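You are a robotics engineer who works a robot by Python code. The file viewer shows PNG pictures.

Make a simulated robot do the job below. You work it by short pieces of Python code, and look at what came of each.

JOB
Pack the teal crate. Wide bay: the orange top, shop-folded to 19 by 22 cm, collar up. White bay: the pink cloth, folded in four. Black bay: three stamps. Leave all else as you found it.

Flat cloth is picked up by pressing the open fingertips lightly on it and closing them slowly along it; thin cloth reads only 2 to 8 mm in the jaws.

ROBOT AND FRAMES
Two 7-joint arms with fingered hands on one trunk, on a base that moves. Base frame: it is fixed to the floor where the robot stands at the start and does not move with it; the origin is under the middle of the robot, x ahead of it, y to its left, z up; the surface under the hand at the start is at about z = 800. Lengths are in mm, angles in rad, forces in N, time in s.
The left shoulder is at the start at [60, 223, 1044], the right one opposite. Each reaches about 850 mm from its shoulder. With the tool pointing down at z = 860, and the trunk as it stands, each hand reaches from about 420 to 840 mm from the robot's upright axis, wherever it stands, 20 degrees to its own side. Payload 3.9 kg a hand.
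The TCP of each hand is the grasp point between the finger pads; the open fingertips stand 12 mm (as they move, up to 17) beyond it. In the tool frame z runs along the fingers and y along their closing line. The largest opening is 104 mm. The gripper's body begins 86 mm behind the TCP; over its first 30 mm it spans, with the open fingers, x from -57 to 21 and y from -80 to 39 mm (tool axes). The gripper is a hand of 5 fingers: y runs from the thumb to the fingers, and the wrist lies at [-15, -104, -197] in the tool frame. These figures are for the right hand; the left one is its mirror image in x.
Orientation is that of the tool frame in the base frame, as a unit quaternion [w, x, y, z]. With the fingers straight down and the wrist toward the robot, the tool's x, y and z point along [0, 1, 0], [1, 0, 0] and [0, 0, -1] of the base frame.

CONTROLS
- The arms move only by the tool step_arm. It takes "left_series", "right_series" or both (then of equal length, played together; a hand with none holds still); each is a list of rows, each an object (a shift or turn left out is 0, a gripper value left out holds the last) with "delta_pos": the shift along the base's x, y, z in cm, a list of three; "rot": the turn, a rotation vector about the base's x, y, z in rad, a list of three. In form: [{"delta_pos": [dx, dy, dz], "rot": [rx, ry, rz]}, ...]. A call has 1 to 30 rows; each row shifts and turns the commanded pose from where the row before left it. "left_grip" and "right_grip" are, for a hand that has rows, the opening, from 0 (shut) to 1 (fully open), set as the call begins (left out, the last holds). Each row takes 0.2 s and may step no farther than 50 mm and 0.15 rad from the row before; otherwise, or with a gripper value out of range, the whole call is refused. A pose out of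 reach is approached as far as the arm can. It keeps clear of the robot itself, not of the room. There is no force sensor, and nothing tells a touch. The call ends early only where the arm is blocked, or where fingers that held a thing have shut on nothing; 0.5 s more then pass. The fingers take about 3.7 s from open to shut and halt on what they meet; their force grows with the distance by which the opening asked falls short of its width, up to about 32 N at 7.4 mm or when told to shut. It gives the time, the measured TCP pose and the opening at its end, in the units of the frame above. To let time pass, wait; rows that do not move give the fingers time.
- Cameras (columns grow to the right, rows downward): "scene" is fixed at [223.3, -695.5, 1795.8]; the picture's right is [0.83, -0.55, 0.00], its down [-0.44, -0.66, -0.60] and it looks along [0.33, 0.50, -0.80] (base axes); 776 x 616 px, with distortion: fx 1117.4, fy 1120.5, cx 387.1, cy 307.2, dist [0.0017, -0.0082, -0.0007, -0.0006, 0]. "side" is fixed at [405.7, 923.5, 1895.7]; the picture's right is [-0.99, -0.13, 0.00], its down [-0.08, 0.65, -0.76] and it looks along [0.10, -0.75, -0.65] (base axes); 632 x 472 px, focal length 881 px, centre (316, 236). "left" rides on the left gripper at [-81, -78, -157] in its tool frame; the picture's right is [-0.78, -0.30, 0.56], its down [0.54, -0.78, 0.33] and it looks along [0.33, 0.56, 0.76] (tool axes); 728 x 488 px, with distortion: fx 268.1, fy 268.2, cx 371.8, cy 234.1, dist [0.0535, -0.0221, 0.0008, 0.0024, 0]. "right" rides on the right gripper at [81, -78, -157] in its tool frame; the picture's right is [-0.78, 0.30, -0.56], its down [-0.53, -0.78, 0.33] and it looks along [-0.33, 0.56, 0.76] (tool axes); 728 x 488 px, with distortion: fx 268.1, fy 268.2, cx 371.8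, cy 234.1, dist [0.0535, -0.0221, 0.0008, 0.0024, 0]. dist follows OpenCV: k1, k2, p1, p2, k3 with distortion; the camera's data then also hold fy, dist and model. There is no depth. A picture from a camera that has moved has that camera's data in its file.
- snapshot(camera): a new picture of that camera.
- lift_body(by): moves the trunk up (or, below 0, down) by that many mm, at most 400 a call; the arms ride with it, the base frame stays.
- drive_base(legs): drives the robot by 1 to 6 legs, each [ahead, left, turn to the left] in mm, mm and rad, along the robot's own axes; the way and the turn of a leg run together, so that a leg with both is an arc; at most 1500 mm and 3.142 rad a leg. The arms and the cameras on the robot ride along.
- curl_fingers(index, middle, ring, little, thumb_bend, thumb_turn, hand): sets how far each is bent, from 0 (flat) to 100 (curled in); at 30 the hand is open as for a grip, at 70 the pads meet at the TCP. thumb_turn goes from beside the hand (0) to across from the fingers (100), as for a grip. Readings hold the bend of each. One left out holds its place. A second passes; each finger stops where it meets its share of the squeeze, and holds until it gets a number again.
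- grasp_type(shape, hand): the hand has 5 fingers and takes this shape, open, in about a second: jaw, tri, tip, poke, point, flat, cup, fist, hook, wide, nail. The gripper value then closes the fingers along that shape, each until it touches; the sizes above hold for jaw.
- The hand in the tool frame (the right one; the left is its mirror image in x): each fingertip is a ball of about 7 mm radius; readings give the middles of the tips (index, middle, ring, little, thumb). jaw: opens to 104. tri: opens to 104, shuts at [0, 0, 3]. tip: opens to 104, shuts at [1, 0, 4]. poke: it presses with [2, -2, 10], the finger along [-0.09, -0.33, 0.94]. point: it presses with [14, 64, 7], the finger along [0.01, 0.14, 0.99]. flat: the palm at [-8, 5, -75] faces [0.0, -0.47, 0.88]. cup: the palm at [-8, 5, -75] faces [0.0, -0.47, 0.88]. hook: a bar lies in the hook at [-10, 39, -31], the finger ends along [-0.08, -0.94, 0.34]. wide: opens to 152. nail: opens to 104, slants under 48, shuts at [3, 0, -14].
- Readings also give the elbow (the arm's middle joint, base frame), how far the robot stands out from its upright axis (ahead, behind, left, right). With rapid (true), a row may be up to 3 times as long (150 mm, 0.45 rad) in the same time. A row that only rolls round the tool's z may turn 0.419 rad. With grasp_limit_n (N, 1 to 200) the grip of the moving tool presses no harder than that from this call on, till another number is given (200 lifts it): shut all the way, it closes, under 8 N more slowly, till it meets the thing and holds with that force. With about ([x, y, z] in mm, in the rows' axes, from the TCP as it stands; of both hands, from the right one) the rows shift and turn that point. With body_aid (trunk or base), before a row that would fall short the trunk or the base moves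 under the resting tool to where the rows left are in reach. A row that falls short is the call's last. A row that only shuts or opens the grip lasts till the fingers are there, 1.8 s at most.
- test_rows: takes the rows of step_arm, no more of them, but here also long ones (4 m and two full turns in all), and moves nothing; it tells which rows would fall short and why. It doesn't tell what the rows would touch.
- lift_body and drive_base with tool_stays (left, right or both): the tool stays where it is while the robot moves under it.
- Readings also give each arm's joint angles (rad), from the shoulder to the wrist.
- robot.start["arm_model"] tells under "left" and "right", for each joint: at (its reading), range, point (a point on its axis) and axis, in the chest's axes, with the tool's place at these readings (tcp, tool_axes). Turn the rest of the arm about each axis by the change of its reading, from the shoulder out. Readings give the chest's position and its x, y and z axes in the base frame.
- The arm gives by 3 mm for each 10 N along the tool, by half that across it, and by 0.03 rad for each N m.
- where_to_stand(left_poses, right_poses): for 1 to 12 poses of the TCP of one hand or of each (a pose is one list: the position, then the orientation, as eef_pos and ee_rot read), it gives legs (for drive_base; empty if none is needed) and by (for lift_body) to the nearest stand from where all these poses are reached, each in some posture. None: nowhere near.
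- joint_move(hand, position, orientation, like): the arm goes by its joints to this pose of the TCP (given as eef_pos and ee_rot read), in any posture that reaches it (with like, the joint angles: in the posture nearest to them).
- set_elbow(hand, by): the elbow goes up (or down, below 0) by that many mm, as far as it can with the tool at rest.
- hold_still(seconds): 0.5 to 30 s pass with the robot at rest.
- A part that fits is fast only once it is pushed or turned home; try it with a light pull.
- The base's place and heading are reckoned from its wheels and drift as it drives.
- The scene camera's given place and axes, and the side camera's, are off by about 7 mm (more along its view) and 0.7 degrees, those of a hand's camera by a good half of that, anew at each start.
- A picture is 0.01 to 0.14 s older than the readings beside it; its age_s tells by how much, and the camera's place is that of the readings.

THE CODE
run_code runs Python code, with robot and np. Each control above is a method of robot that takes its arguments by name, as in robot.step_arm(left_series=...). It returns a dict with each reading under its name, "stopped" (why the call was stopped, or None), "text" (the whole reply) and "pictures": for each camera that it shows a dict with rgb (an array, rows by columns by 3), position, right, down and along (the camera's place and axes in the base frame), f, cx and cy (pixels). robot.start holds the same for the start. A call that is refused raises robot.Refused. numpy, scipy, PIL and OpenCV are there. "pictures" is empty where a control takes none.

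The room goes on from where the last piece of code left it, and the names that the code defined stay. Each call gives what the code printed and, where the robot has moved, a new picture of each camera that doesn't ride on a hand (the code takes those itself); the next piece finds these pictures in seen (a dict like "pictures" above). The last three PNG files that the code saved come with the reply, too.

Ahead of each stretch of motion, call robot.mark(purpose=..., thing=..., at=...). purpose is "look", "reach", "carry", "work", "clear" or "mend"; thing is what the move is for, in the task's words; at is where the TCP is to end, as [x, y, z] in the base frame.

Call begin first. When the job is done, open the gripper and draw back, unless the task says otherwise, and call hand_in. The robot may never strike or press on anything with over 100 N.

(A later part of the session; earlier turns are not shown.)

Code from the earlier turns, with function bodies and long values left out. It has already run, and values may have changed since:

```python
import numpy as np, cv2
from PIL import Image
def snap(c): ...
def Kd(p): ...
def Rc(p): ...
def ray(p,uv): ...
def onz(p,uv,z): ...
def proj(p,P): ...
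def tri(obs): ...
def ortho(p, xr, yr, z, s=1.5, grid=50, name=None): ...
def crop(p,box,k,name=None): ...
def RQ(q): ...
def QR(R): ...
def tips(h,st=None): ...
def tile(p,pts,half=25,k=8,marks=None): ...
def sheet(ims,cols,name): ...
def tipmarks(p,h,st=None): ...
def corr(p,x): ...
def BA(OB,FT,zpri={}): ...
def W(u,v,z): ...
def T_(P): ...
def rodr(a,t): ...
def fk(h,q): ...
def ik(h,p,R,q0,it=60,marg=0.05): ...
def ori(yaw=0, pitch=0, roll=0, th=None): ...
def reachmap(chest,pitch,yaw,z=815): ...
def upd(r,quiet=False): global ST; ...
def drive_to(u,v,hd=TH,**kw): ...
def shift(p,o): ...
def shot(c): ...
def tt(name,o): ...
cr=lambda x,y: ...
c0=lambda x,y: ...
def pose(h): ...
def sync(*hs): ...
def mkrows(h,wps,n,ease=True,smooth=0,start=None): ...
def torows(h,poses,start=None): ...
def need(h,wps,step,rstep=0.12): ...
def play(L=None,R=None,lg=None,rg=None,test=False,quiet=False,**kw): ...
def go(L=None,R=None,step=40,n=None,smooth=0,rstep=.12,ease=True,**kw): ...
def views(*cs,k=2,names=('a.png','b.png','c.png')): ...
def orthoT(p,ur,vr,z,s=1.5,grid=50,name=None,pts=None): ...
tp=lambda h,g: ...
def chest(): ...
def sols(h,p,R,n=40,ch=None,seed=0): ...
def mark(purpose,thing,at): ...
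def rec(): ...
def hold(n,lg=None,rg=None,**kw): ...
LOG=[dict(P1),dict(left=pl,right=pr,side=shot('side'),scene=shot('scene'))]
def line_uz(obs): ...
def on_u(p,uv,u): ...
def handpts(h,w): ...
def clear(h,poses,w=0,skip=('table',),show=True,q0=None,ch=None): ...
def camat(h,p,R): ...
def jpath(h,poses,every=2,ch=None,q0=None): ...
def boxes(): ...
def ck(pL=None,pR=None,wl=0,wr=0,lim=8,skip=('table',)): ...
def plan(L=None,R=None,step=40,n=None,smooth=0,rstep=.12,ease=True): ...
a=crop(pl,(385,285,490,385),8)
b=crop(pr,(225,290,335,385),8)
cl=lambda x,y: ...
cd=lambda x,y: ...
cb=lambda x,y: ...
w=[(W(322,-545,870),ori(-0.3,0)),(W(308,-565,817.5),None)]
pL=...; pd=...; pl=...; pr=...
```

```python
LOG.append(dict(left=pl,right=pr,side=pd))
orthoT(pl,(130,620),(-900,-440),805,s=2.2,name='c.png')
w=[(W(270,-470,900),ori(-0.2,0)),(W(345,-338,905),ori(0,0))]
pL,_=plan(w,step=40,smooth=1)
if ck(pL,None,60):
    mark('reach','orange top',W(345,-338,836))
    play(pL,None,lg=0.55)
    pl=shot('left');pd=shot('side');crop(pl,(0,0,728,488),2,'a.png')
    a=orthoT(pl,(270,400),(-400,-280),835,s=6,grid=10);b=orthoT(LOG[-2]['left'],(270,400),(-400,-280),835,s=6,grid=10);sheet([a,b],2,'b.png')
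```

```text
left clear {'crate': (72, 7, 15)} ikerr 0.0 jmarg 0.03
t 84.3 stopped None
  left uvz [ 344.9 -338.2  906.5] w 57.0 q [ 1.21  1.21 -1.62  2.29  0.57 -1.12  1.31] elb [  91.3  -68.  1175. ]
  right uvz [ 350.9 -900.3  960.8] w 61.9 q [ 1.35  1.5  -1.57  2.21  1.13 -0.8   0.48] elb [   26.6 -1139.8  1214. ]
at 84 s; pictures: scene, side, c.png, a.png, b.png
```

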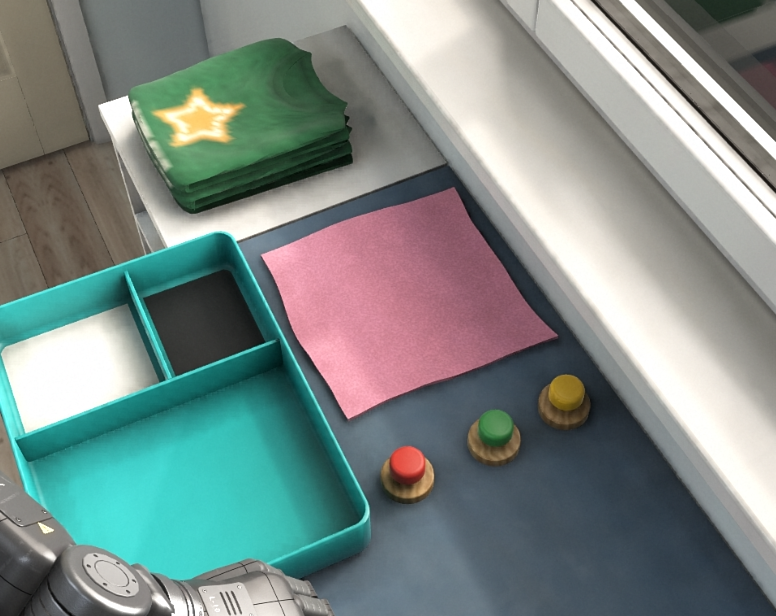

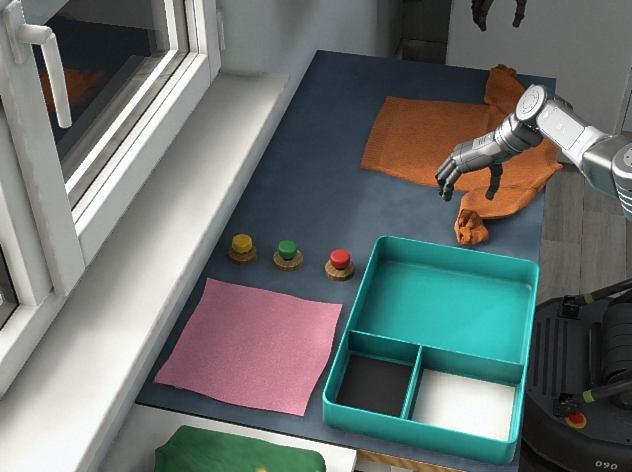

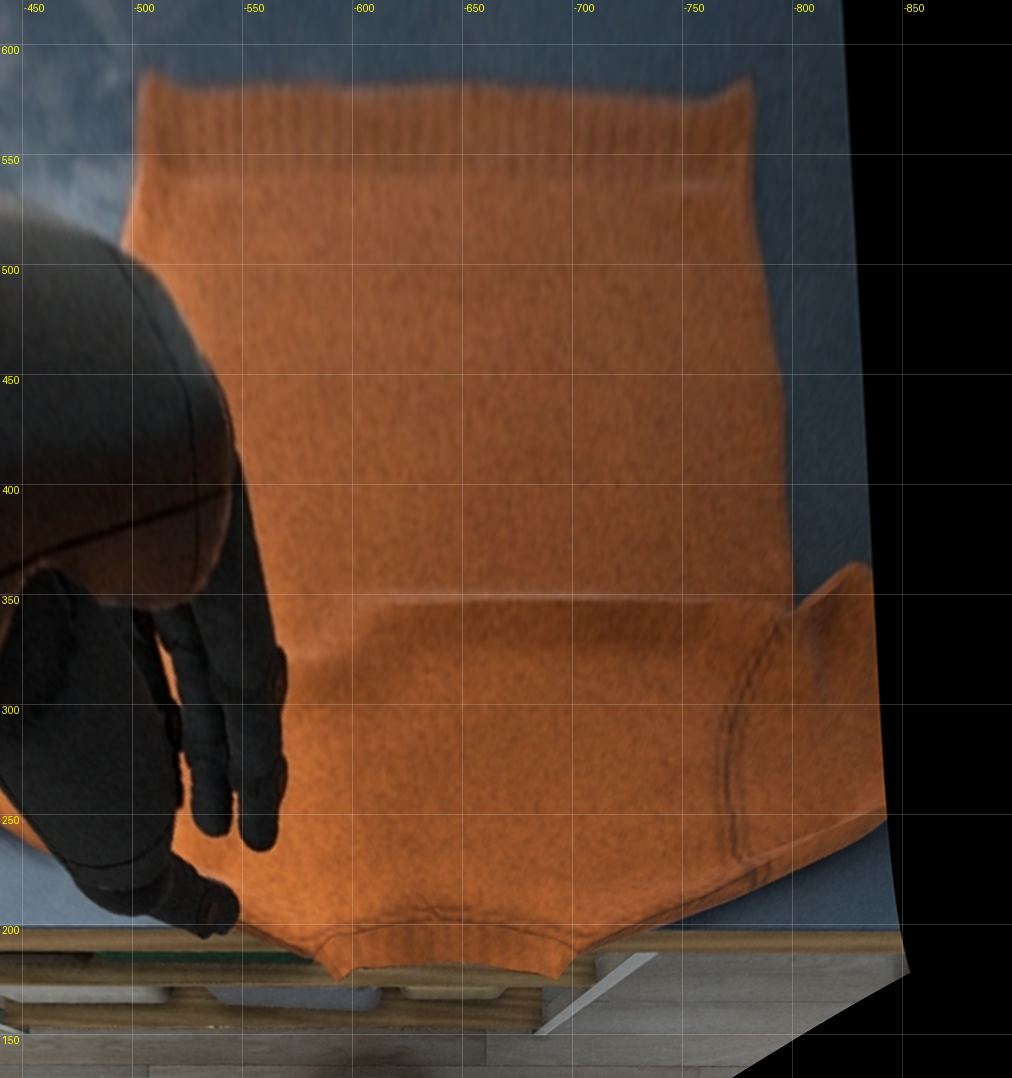

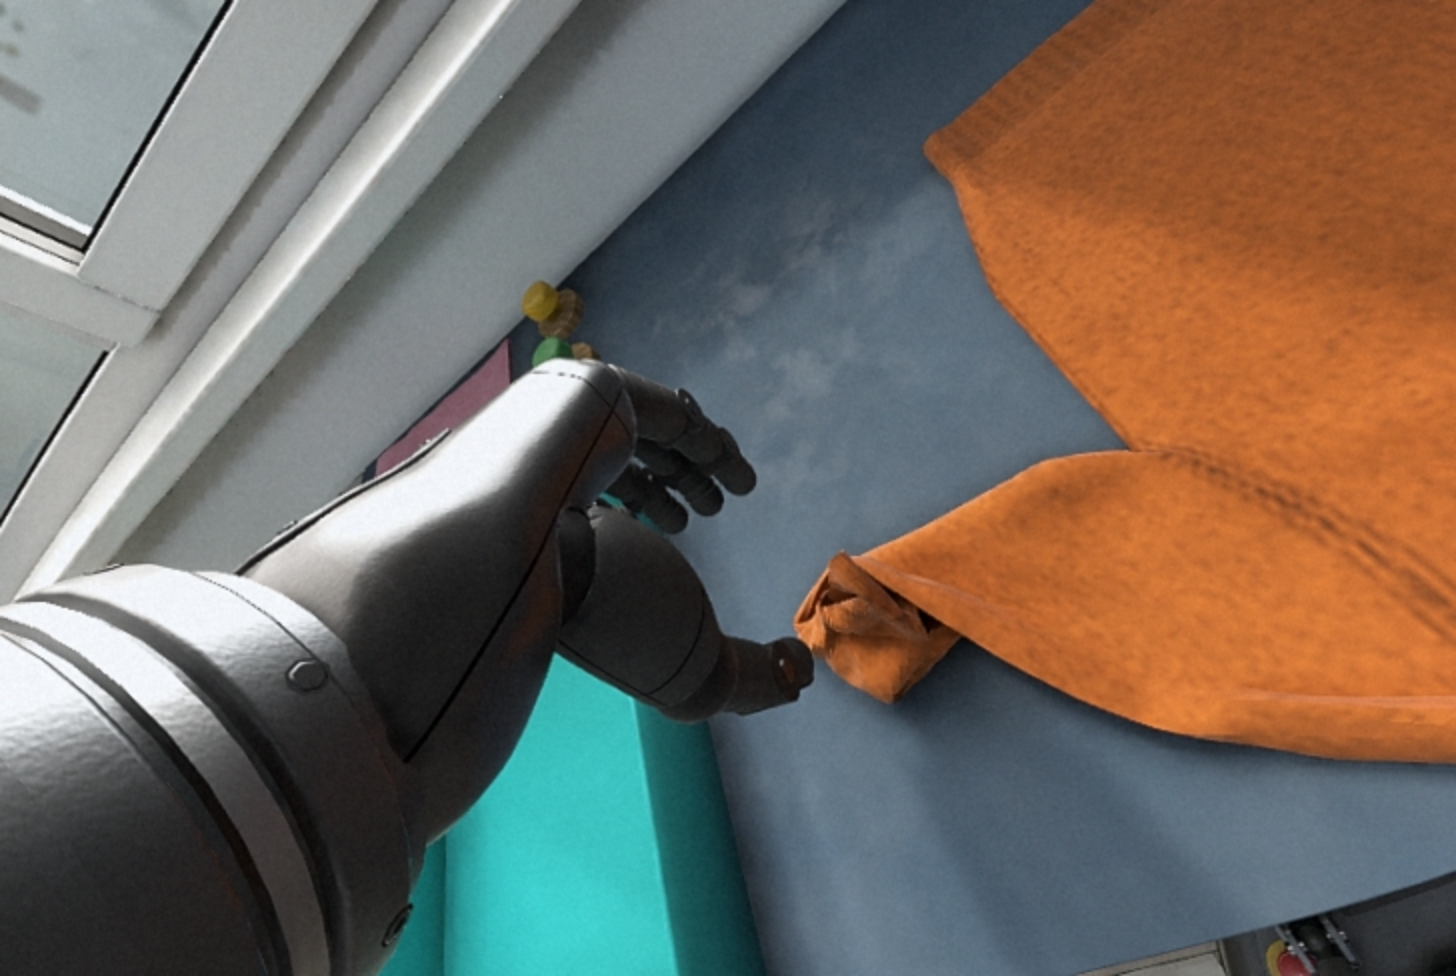

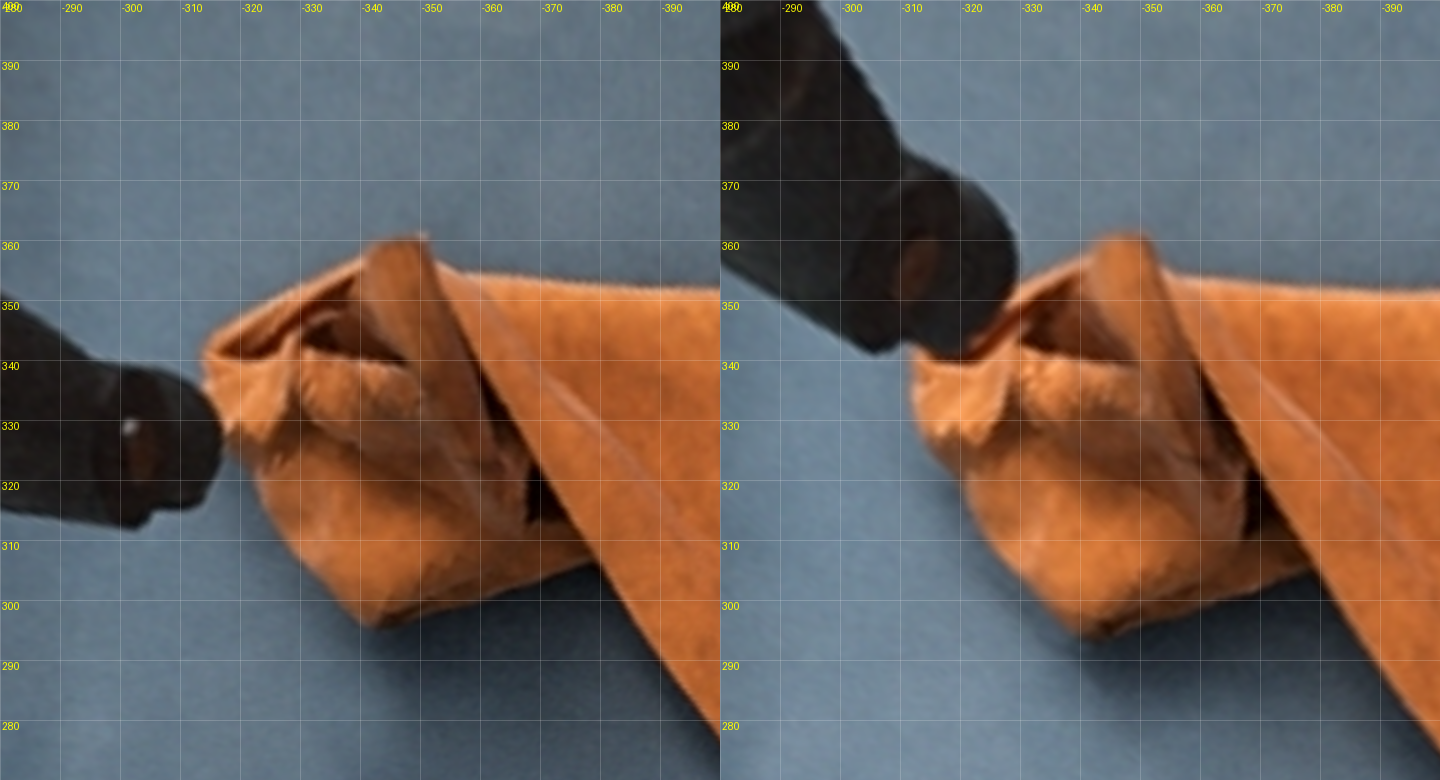

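```python
g=(W(341,-338,831),ori(0,0))
pL,_=plan([g],step=25)
mark('reach','orange top',g[0])
if ck(pL,None,57):
    play(pL,None)
    hold(2,lg=0);rec()
    w=[(W(345,-350,900),ori(-0.1,0)),(W(365,-440,985),ori(-0.7,0))]
    pL,_=plan(w,step=30,smooth=1)
    if ck(pL,None):
        mark('work','orange top',w[-1][0])
        play(pL,None)
        pd=shot('side');pl,pr=views('left','right');crop(pd,(340,50,580,260),5,'c.png')
```

```text
left clear {'crate': (37, 3, 0)} ikerr 0.5 jmarg 0.25
t 86.1 stopped None
  left uvz [ 341.4 -338.8  832.9] w 57.0 q [ 1.07  1.14 -1.71  2.17  0.34 -1.02  1.44] elb [ 100.7  -77.9 1146. ]
  right uvz [ 350.9 -900.5  960.7] w 61.9 q [ 1.35  1.5  -1.57  2.21  1.13 -0.8   0.48] elb [   26.6 -1139.8  1214. ]
t 89.1 stopped None
  left uvz [ 341.4 -338.8  832.8] w 0.0 q [ 1.07  1.14 -1.71  2.17  0.34 -1.02  1.44] elb [ 100.7  -77.9 1146. ]
  right uvz [ 350.9 -900.5  960.7] w 61.9 q [ 1.35  1.5  -1.57  2.21  1.13 -0.8   0.48] elb [   26.6 -1139.8  1214. ]
left 0.0 [66.0, 71.0, 72.0, 72.0, 70.0, 100.0] [[-6.0, 6.3, 5.0], [11.4, 3.1, 4.7], [27.6, -0.2, -0.4], [42.3, 0.7, -12.0], [1.3, -7.1, 2.7]]
right 61.9 [46.0, 46.0, 46.0, 46.0, 46.0, 100.0] [[5.6, 37.4, 4.3], [-11.5, 38.7, 3.4], [-26.6, 37.7, 0.7], [-41.7, 40.8, -11.6], [-0.5, -39.2, 3.1]]
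left clear {'crate': (47, 0, 3)} ikerr 0.4 jmarg 0.24
t 91.5 stopped None
  left uvz [ 365.2 -440.7  987.3] w 0.0 q [ 1.51  1.03 -1.63  2.19  1.15 -0.92  0.56] elb [ 152.2  -94.5 1210. ]
  right uvz [ 351.1 -900.7  960.4] w 61.9 q [ 1.35  1.5  -1.57  2.21  1.13 -0.8   0.48] elb [   27.6 -1139.7  1215. ]
at 92 s; pictures: scene, side, a.png, b.png, c.png
```

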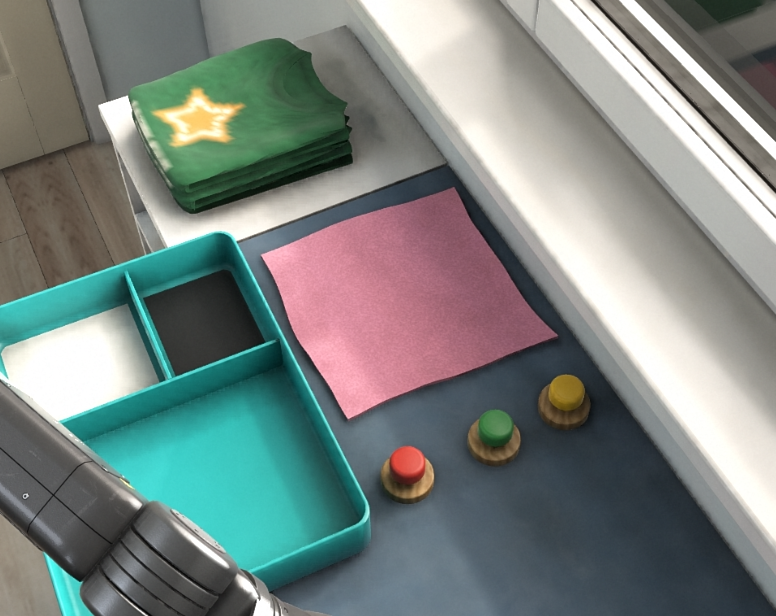

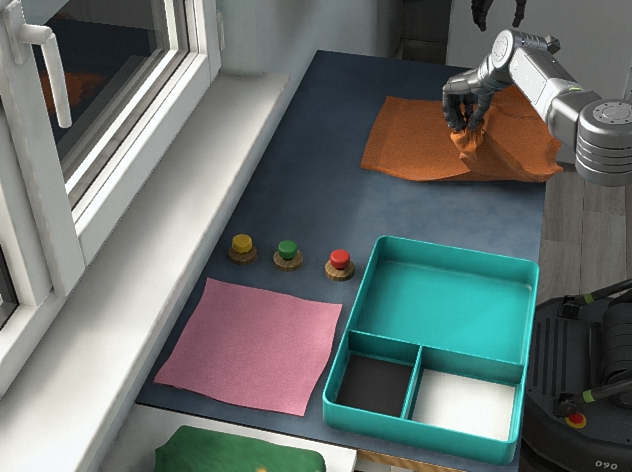

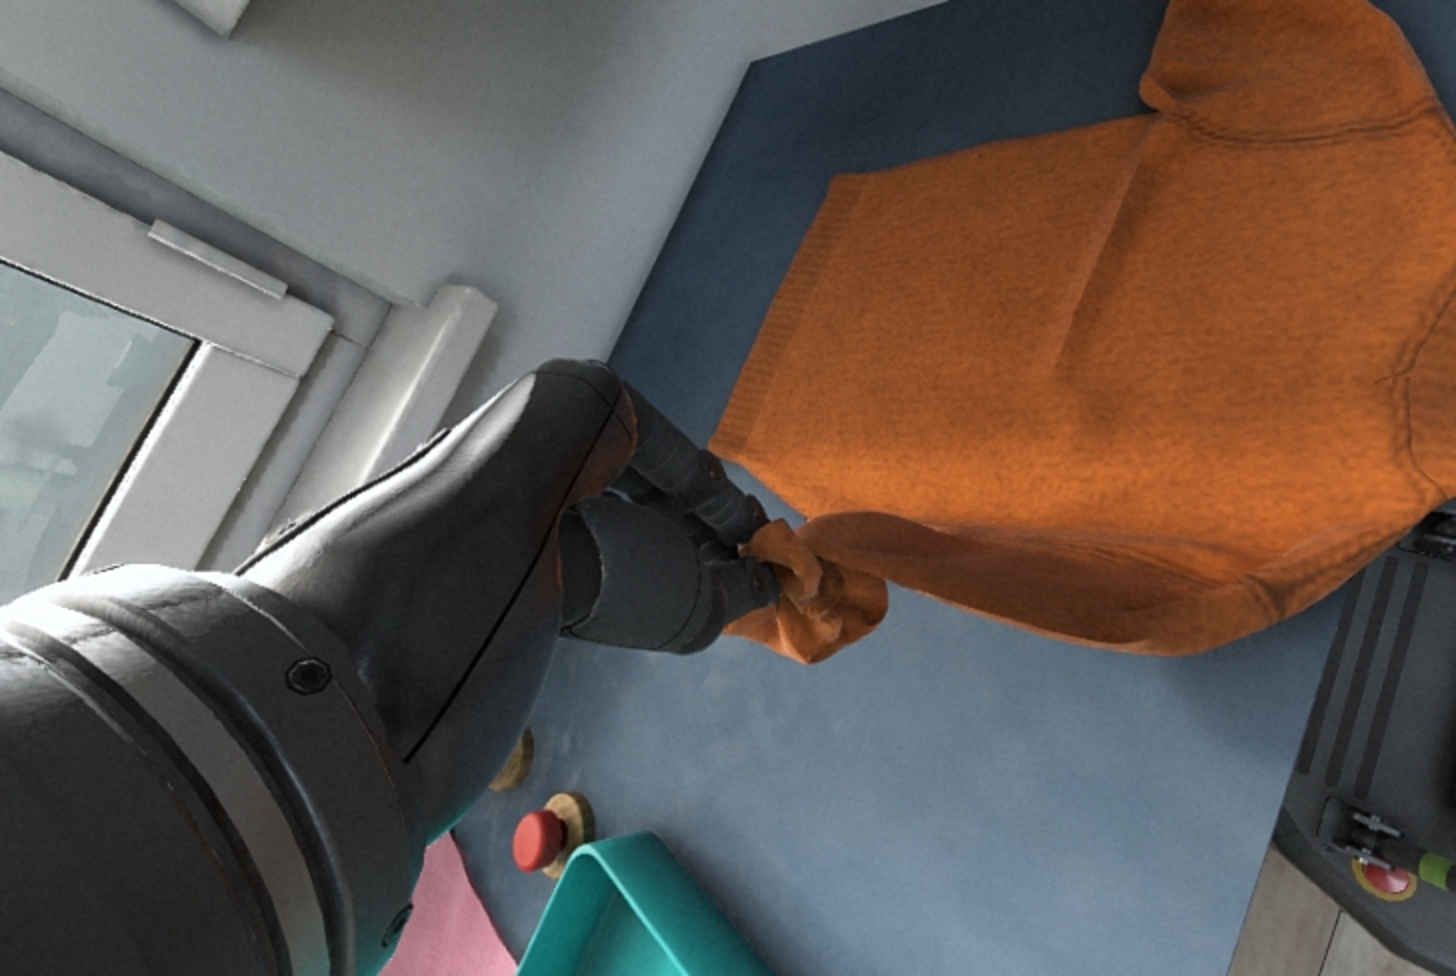

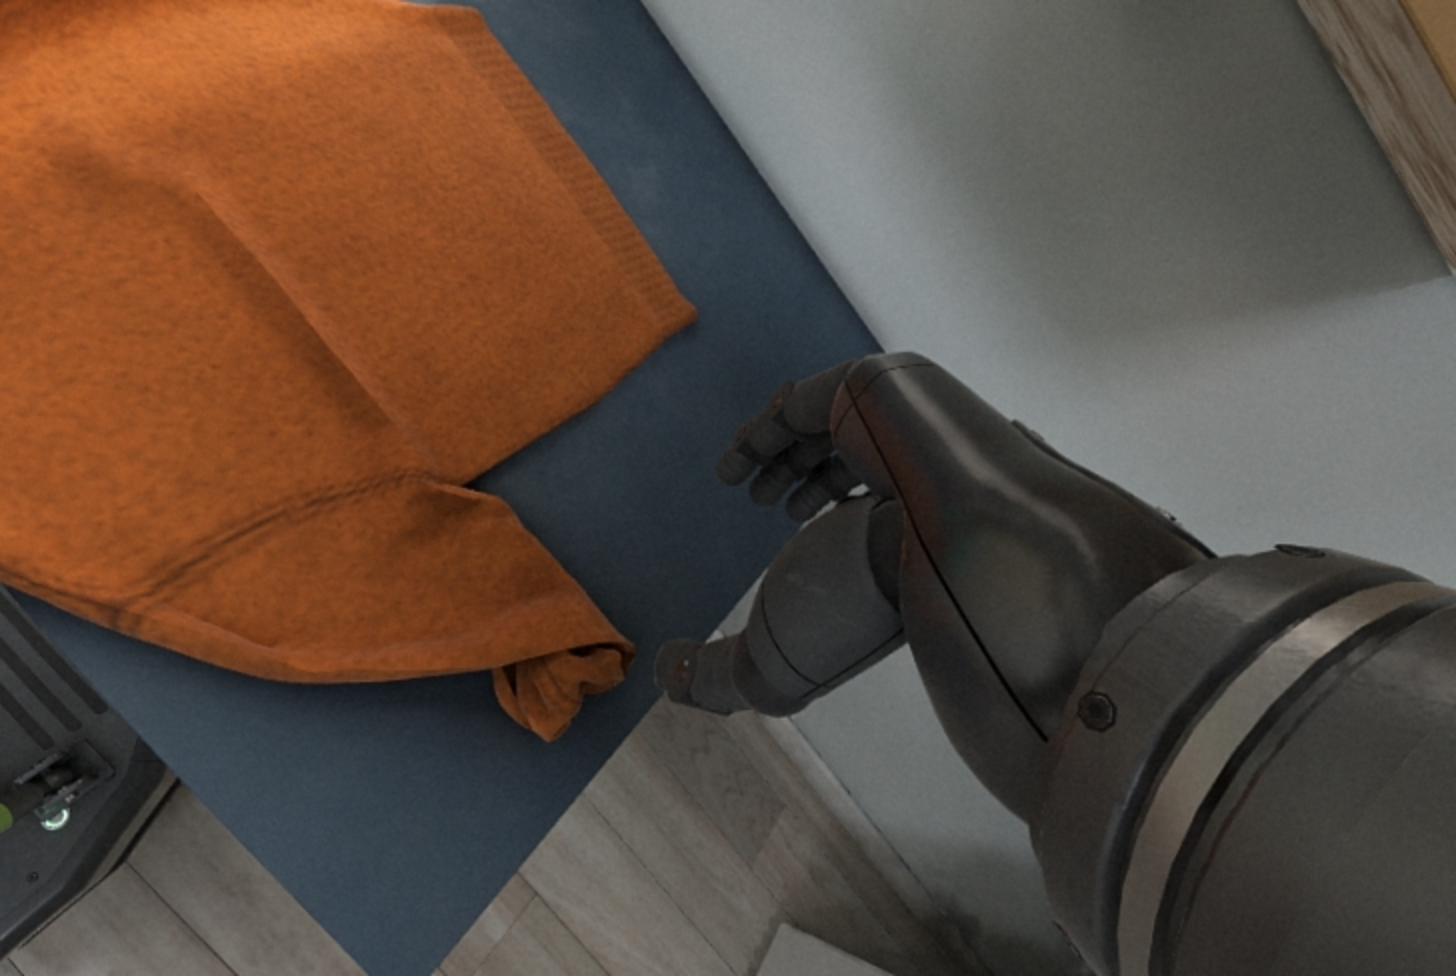

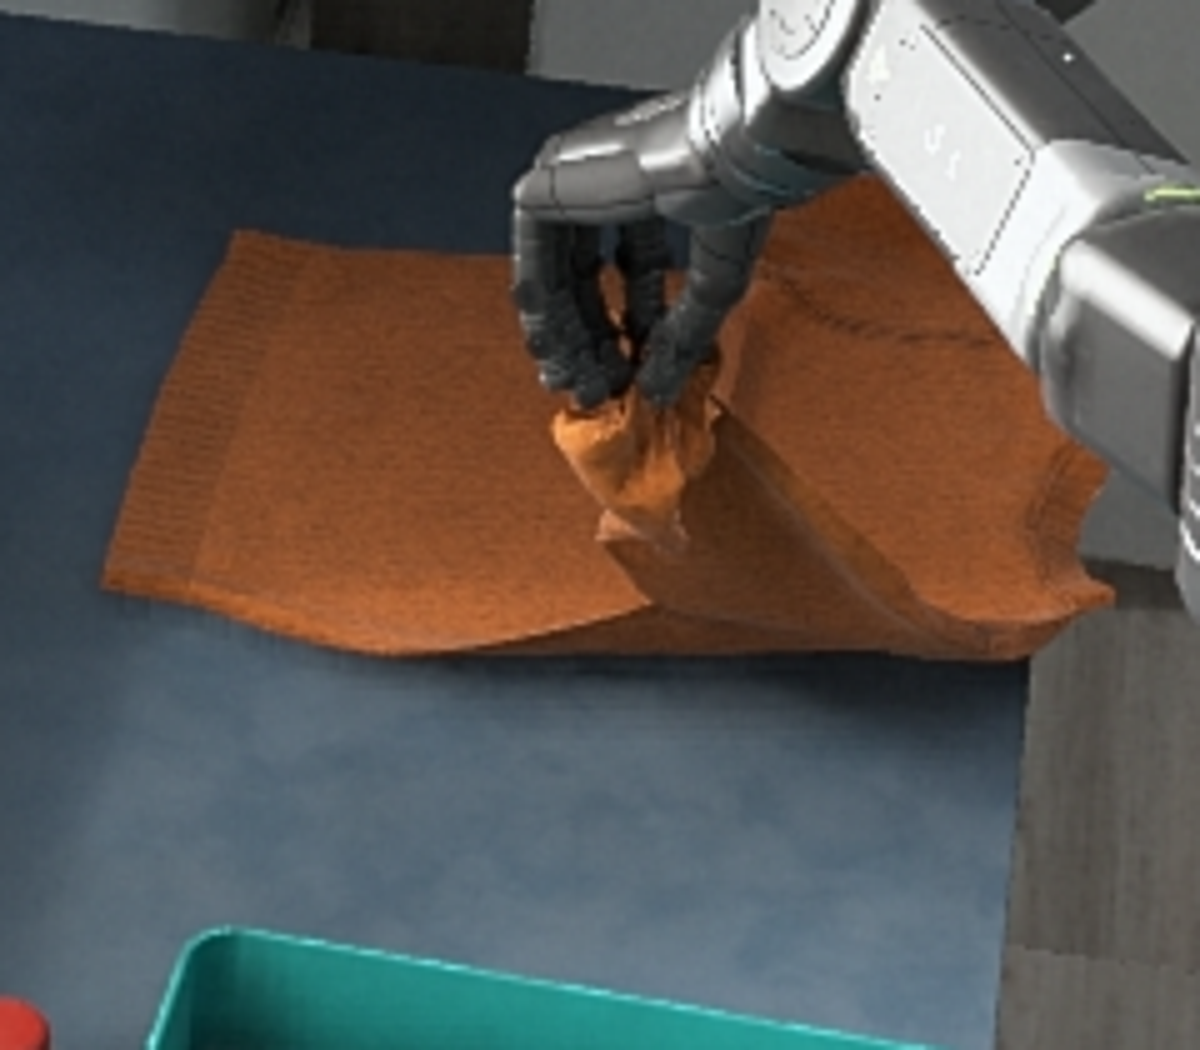

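```python
w=[(W(372,-560,990),ori(-0.95,0)),(W(375,-660,950),ori(-1.1,0)),(W(378,-722,880),ori(-1.2,0))]
pL,_=plan(w,step=28,smooth=2)
if ck(pL,None):
    mark('work','orange top',w[-1][0])
    play(pL,None)
    pd=shot('side');pl,pr=views('left','right');orthoT(pd,(130,620),(-900,-440),808,s=2.2,name='c.png')
```

```text
left clear {'shelf': (94, 6, 2)} ikerr 0.4 jmarg 0.34
t 95.6 stopped None
  left uvz [ 377.6 -723.9  881.3] w 0.0 q [ 1.33  0.16 -1.72  1.55  1.14 -0.75  0.31] elb [ 287.1 -330.3 1142. ]
  right uvz [ 351.8 -901.2  960.1] w 61.9 q [ 1.35  1.5  -1.57  2.21  1.12 -0.8   0.49] elb [   27.6 -1139.7  1215. ]
at 96 s; pictures: scene, side, a.png, b.png, c.png
```

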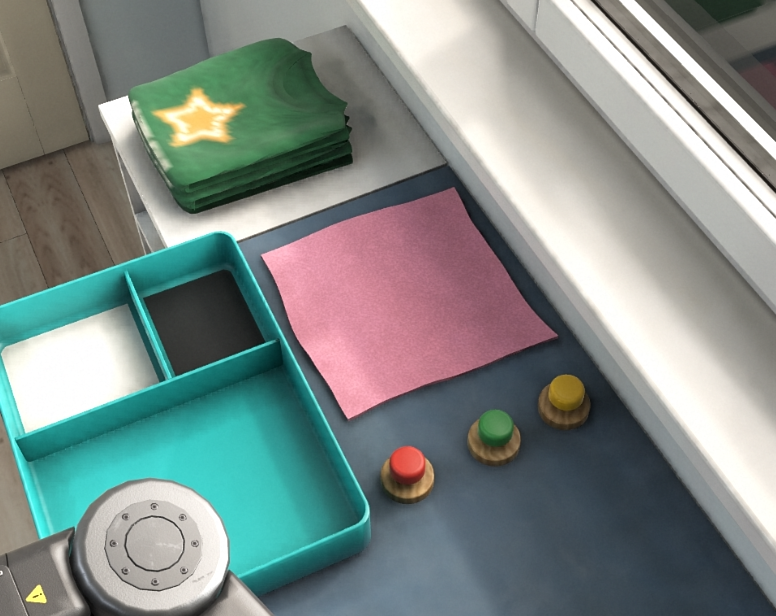

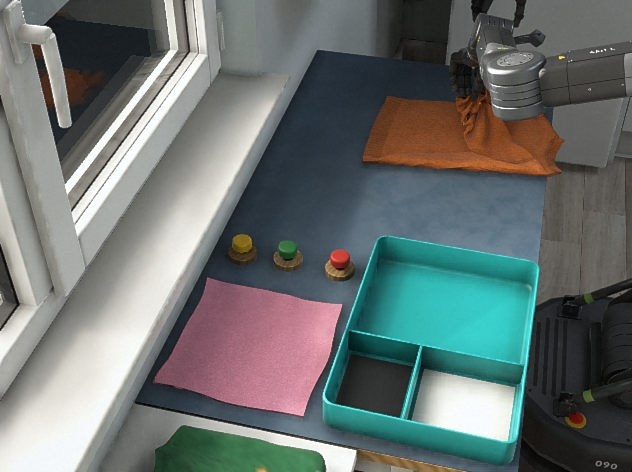

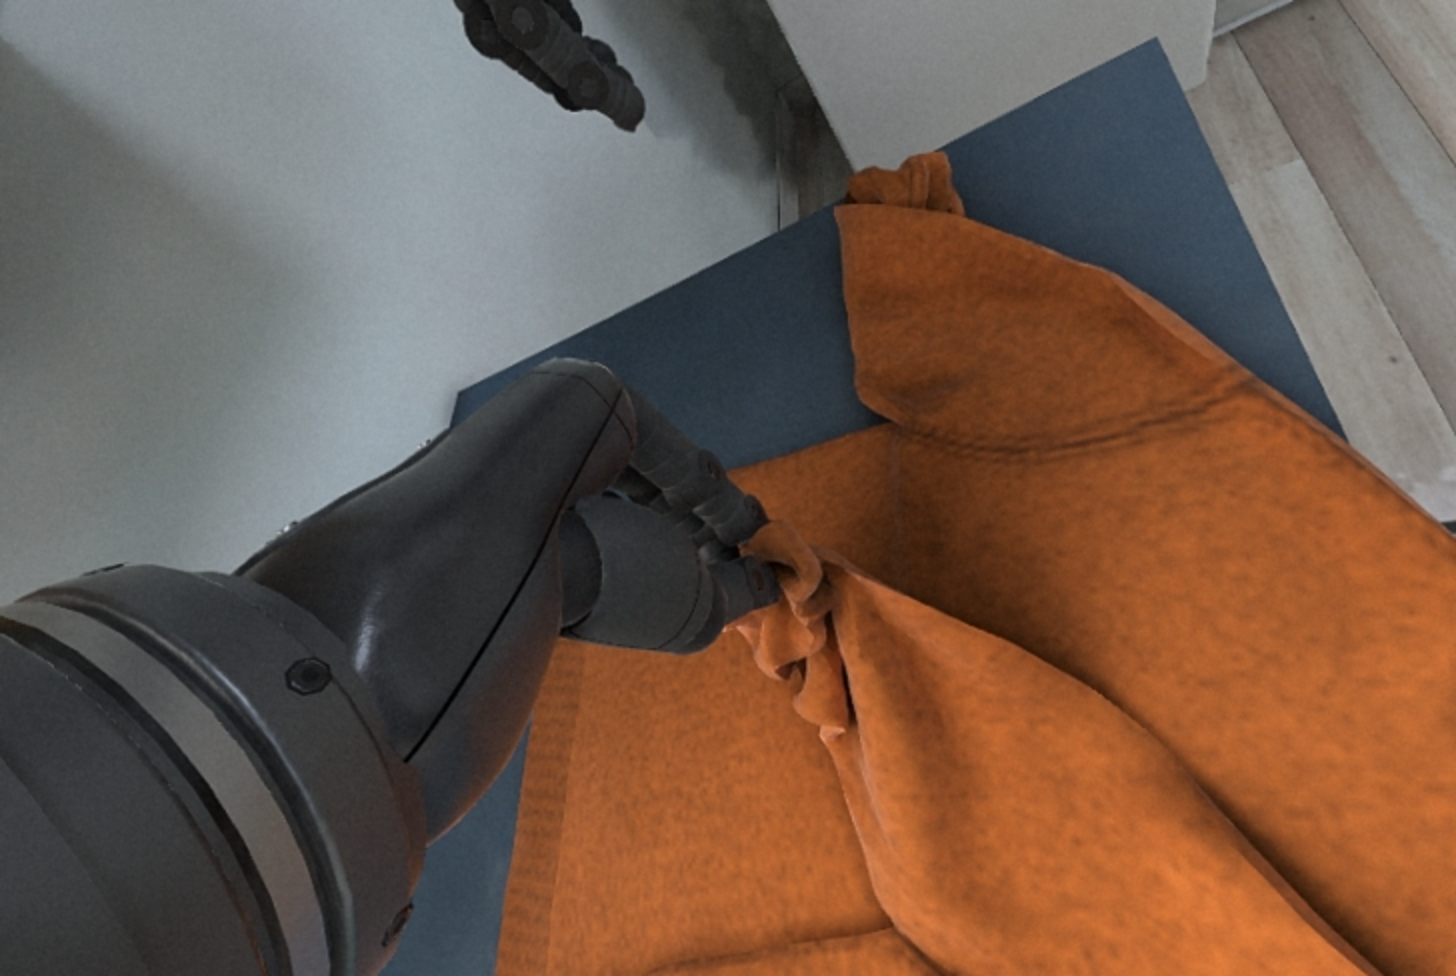

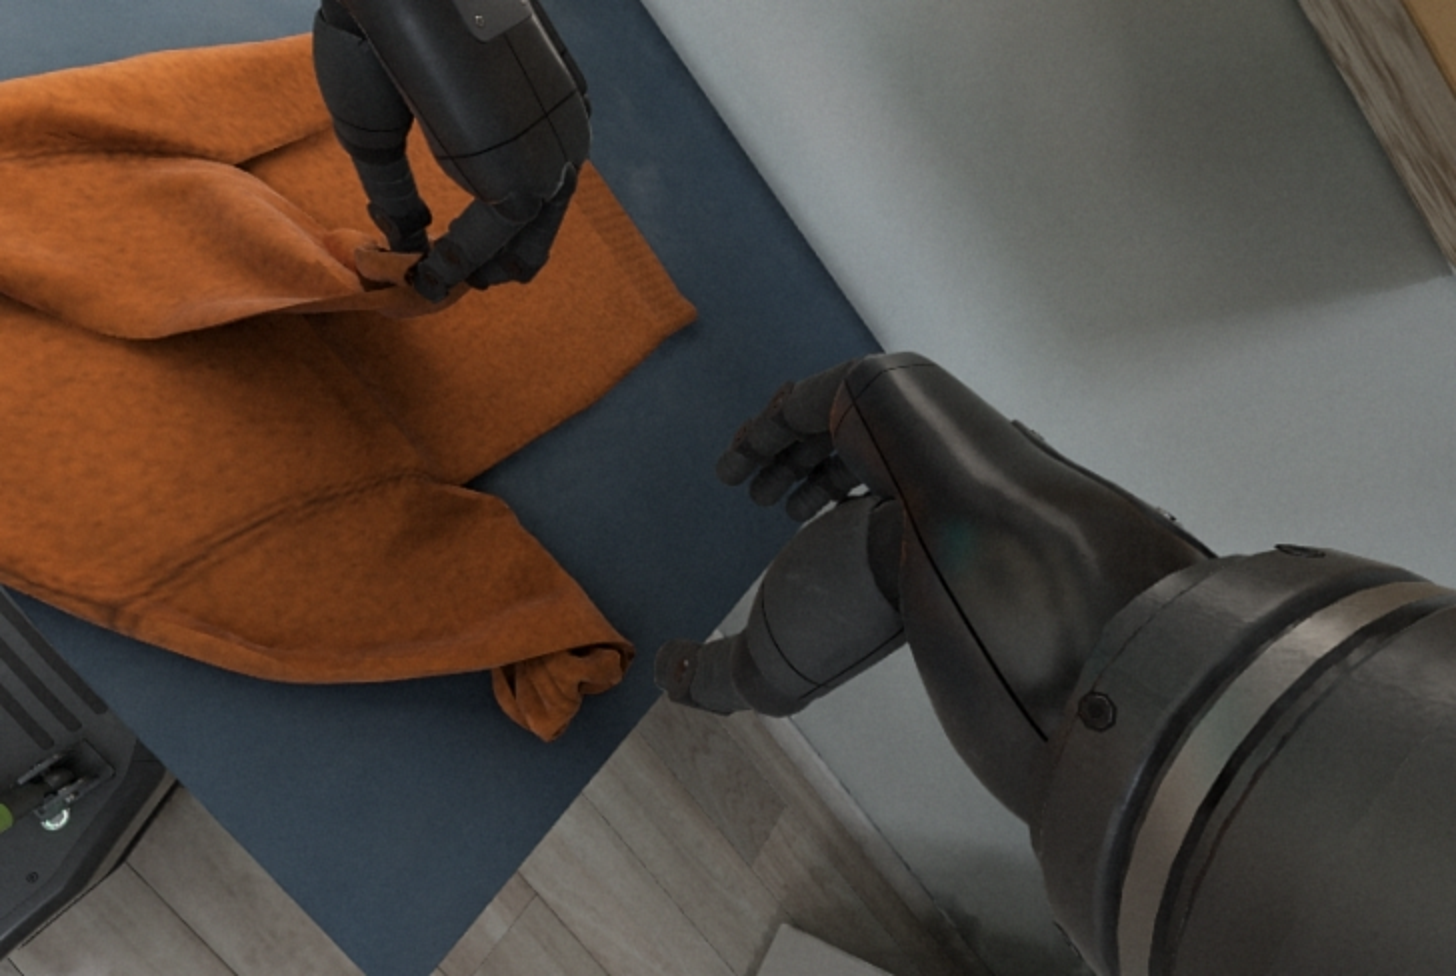

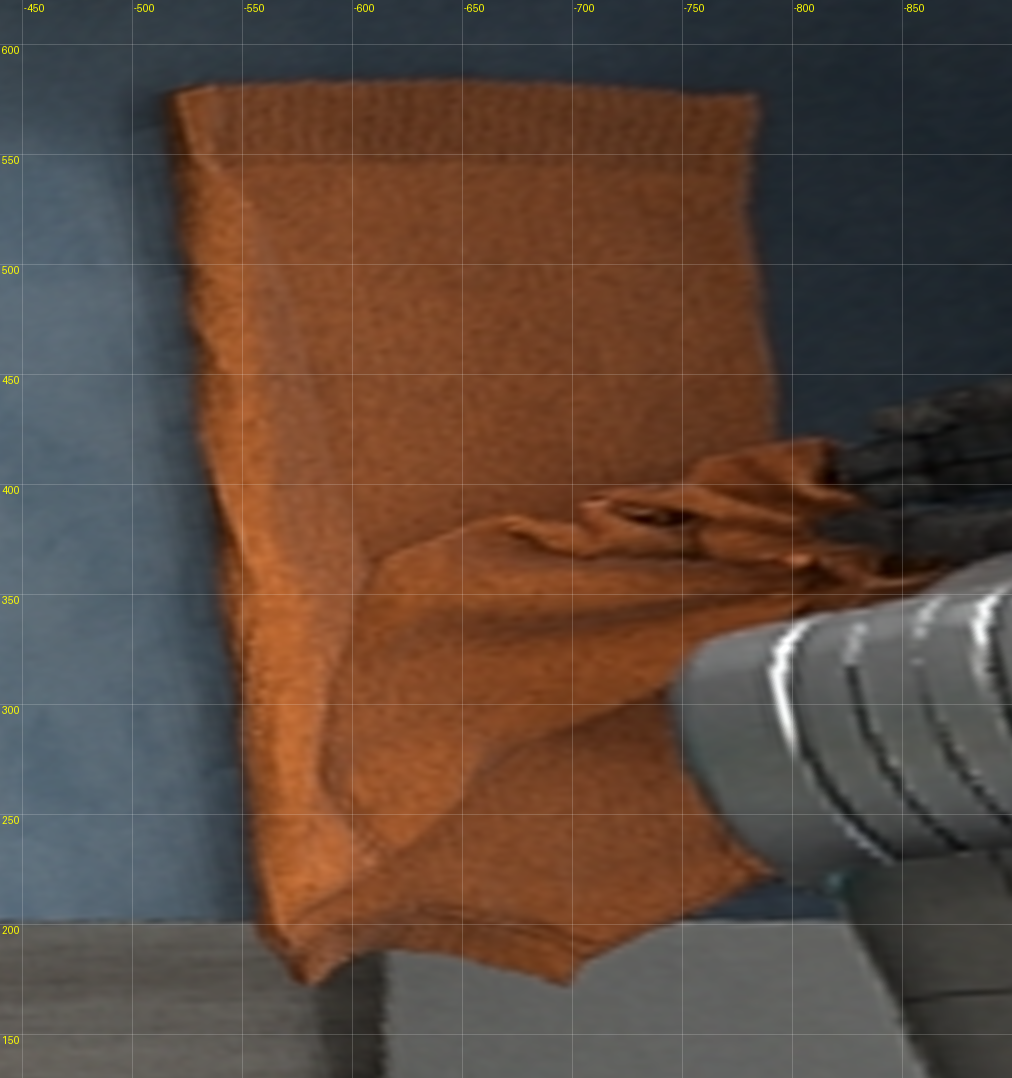

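```python
orthoT(pr,(180,620),(-800,-480),820,s=2.2,name='c.png')
w=[(W(400,-690,872),ori(-0.9,0)),(W(415,-662,848),ori(-0.5,0))]
pL,_=plan(w,step=22,smooth=1)
if ck(pL,None):
    mark('work','orange top',w[-1][0])
    play(pL,None)
    pl=shot('left');crop(pl,(250,130,620,450),3,'a.png')
    mark('clear','orange top',W(440,-640,915))
    hold(1,lg=0.5)
    pL,_=plan([(W(432,-655,880),None),(W(450,-630,915),None)],step=30,smooth=1)
    if ck(pL,None,50):
        play(pL,None)
        pd=shot('side');pl,pr=shot('left'),shot('right');LOG.append(dict(left=pl,right=pr,side=pd))
        sheet([orthoT(p,(160,620),(-820,-500),825,s=2.0) for p in (pl,pr)],2,'b.png')
```

```text
left clear {'shelf': (114, 0, 20)} ikerr 0.2 jmarg 0.59
t 98.3 stopped None
  left uvz [ 414.6 -662.6  849.6] w 0.0 q [ 1.18  0.24 -1.65  1.64  0.6  -1.08  1.1 ] elb [ 267.7 -304.5 1098. ]
  right uvz [ 351.6 -901.2  960.2] w 61.9 q [ 1.35  1.5  -1.57  2.21  1.12 -0.8   0.49] elb [   27.6 -1139.7  1215. ]
t 99.5 stopped None
  left uvz [ 414.5 -662.7  849.6] w 52.1 q [ 1.18  0.24 -1.65  1.64  0.6  -1.08  1.1 ] elb [ 267.7 -304.5 1098. ]
  right uvz [ 351.7 -901.2  960.2] w 61.9 q [ 1.35  1.5  -1.57  2.21  1.12 -0.8   0.49] elb [   27.6 -1139.7  1215. ]
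left clear {'shelf': (88, 3, 2)} ikerr 0.4 jmarg 0.65
t 101.0 stopped None
  left uvz [ 449.7 -630.2  917. ] w 51.8 q [ 1.32  0.33 -1.59  1.67  0.79 -1.09  0.98] elb [ 276.2 -276.2 1143. ]
  right uvz [ 351.8 -901.   960.3] w 61.9 q [ 1.35  1.5  -1.57  2.21  1.12 -0.8   0.49] elb [   27.6 -1139.7  1214. ]
at 101 s; pictures: scene, side, c.png, a.png, b.png
```

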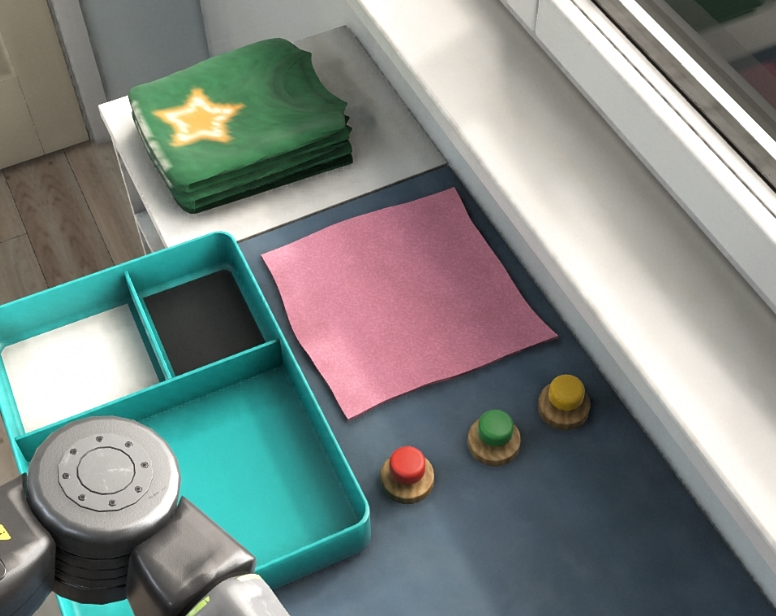

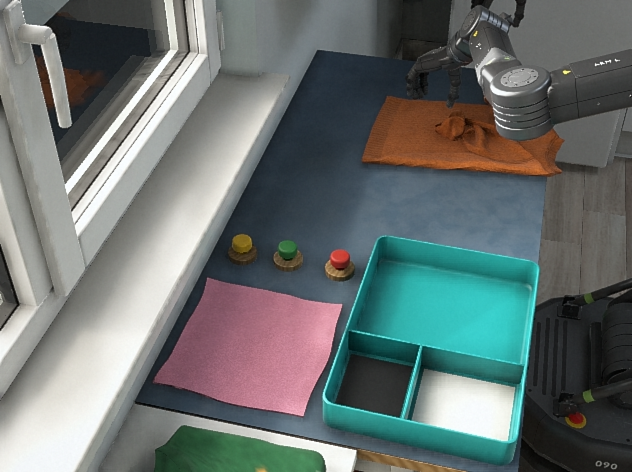

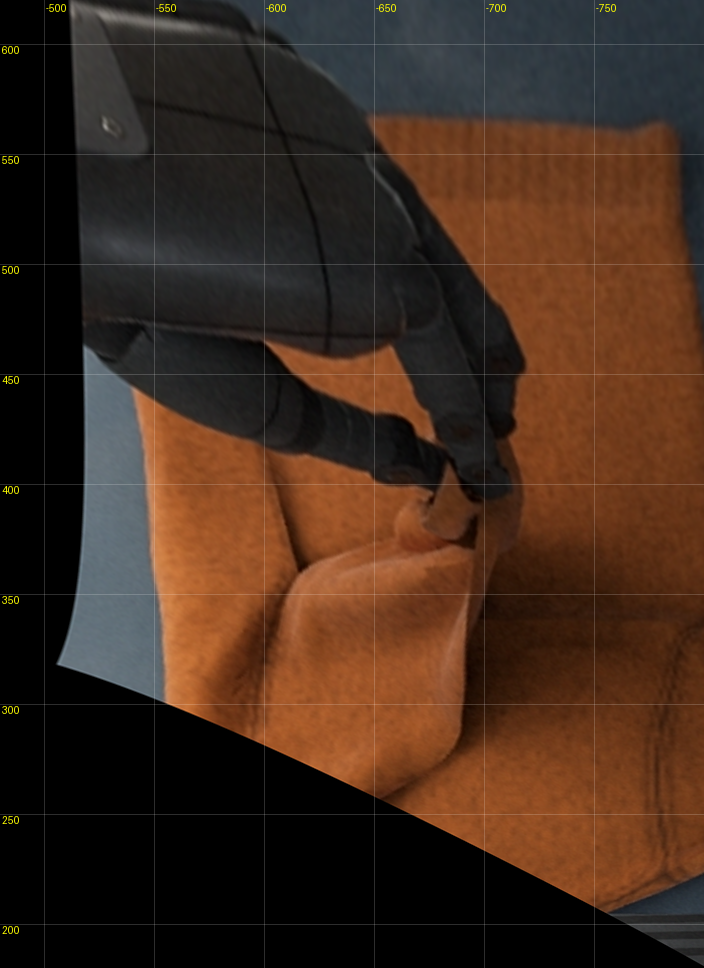

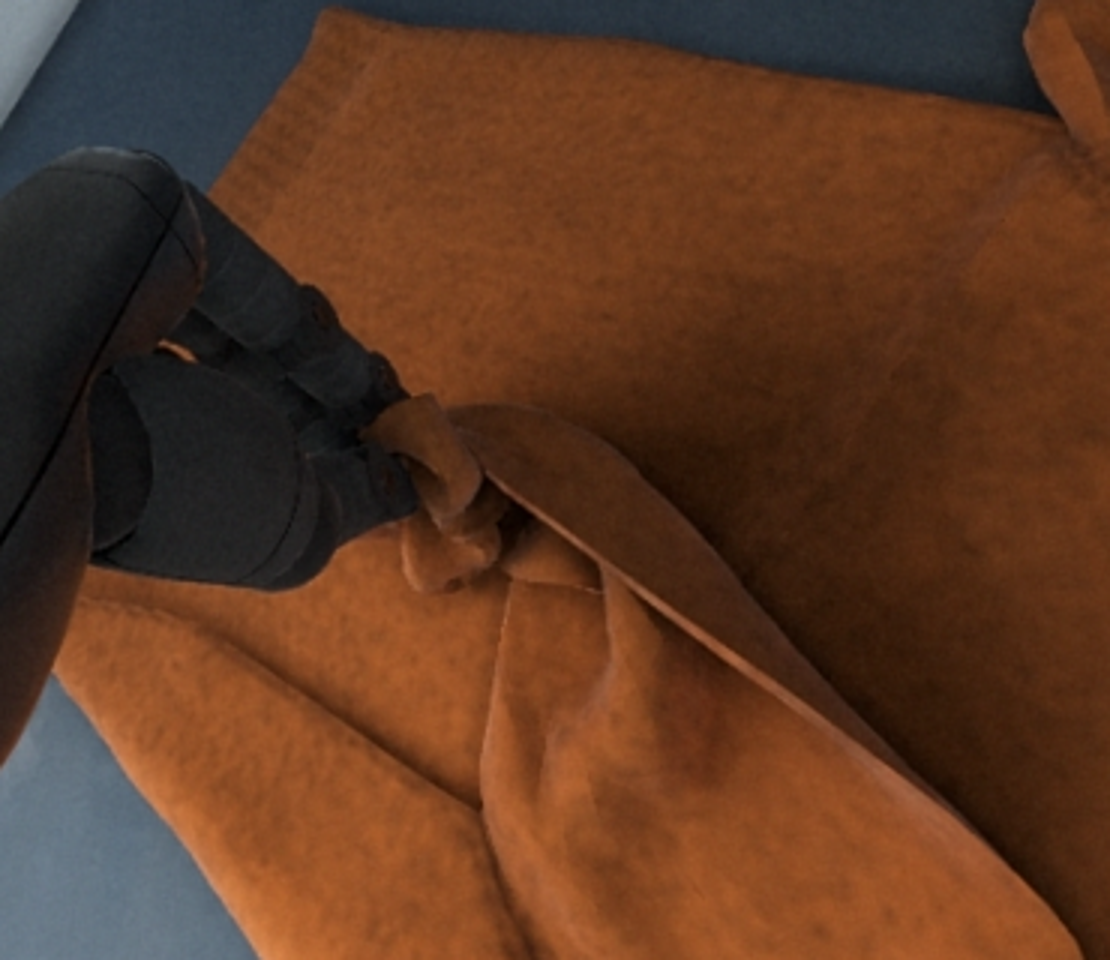

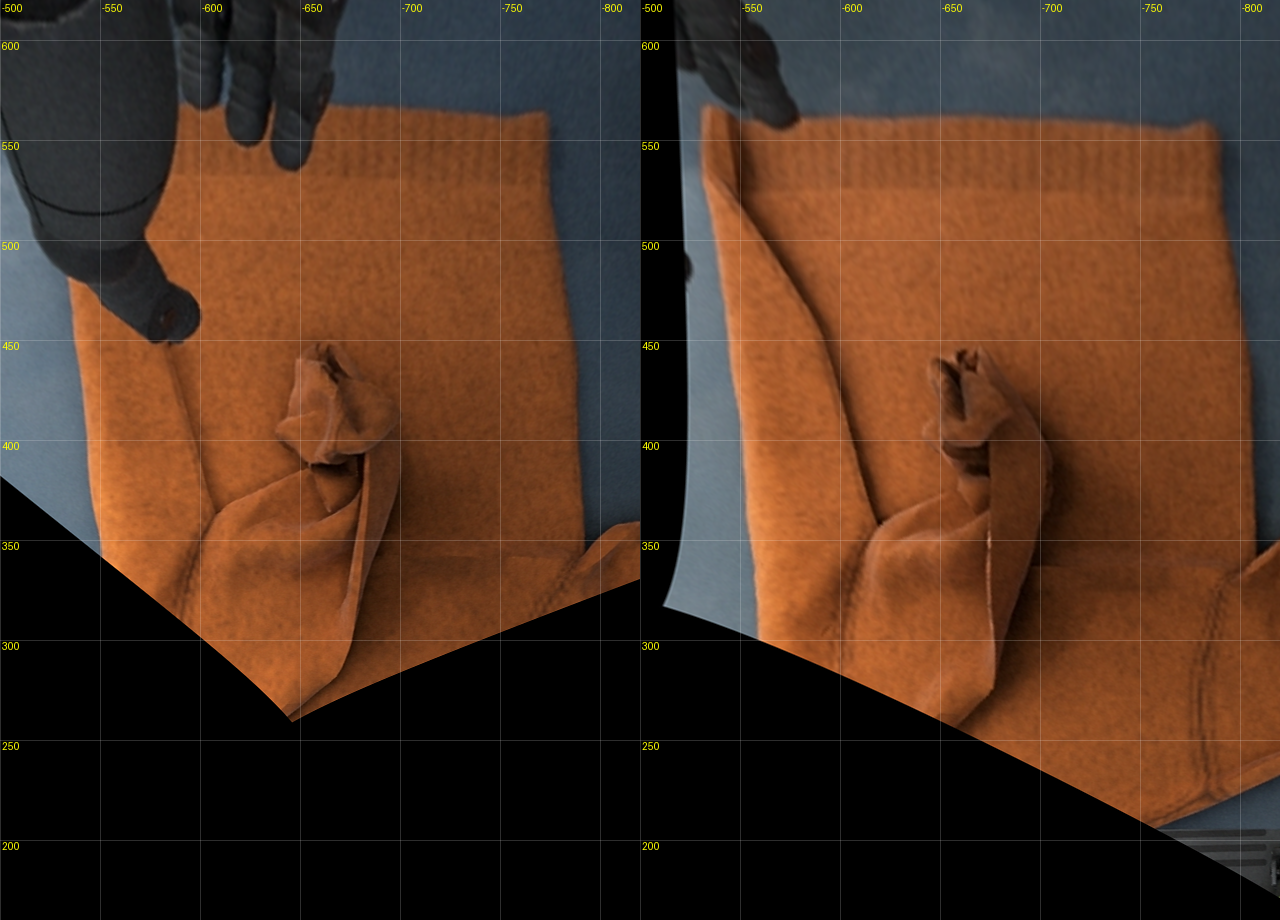

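```python
c=W(415,-668,830)
ims=[]
for p,half,k in((pl,50,7),(pr,38,9),(pd,29,12)):
    uv=proj(p,c);u,v=int(uv[0]),int(uv[1]);I=crop(p,(u-half,v-half,u+half,v+half),k)
    a=np.array(I).astype(float);a=np.clip((a/ (np.percentile(a,99.5)))**0.85*255,0,255).astype(np.uint8);ims.append(Image.fromarray(a));print(u-half,v-half,k)
sheet(ims,3,'a.png')
```

```text
428 235 7
168 69 9
421 94 12
at 101 s; pictures: none, as the robot has not moved
```

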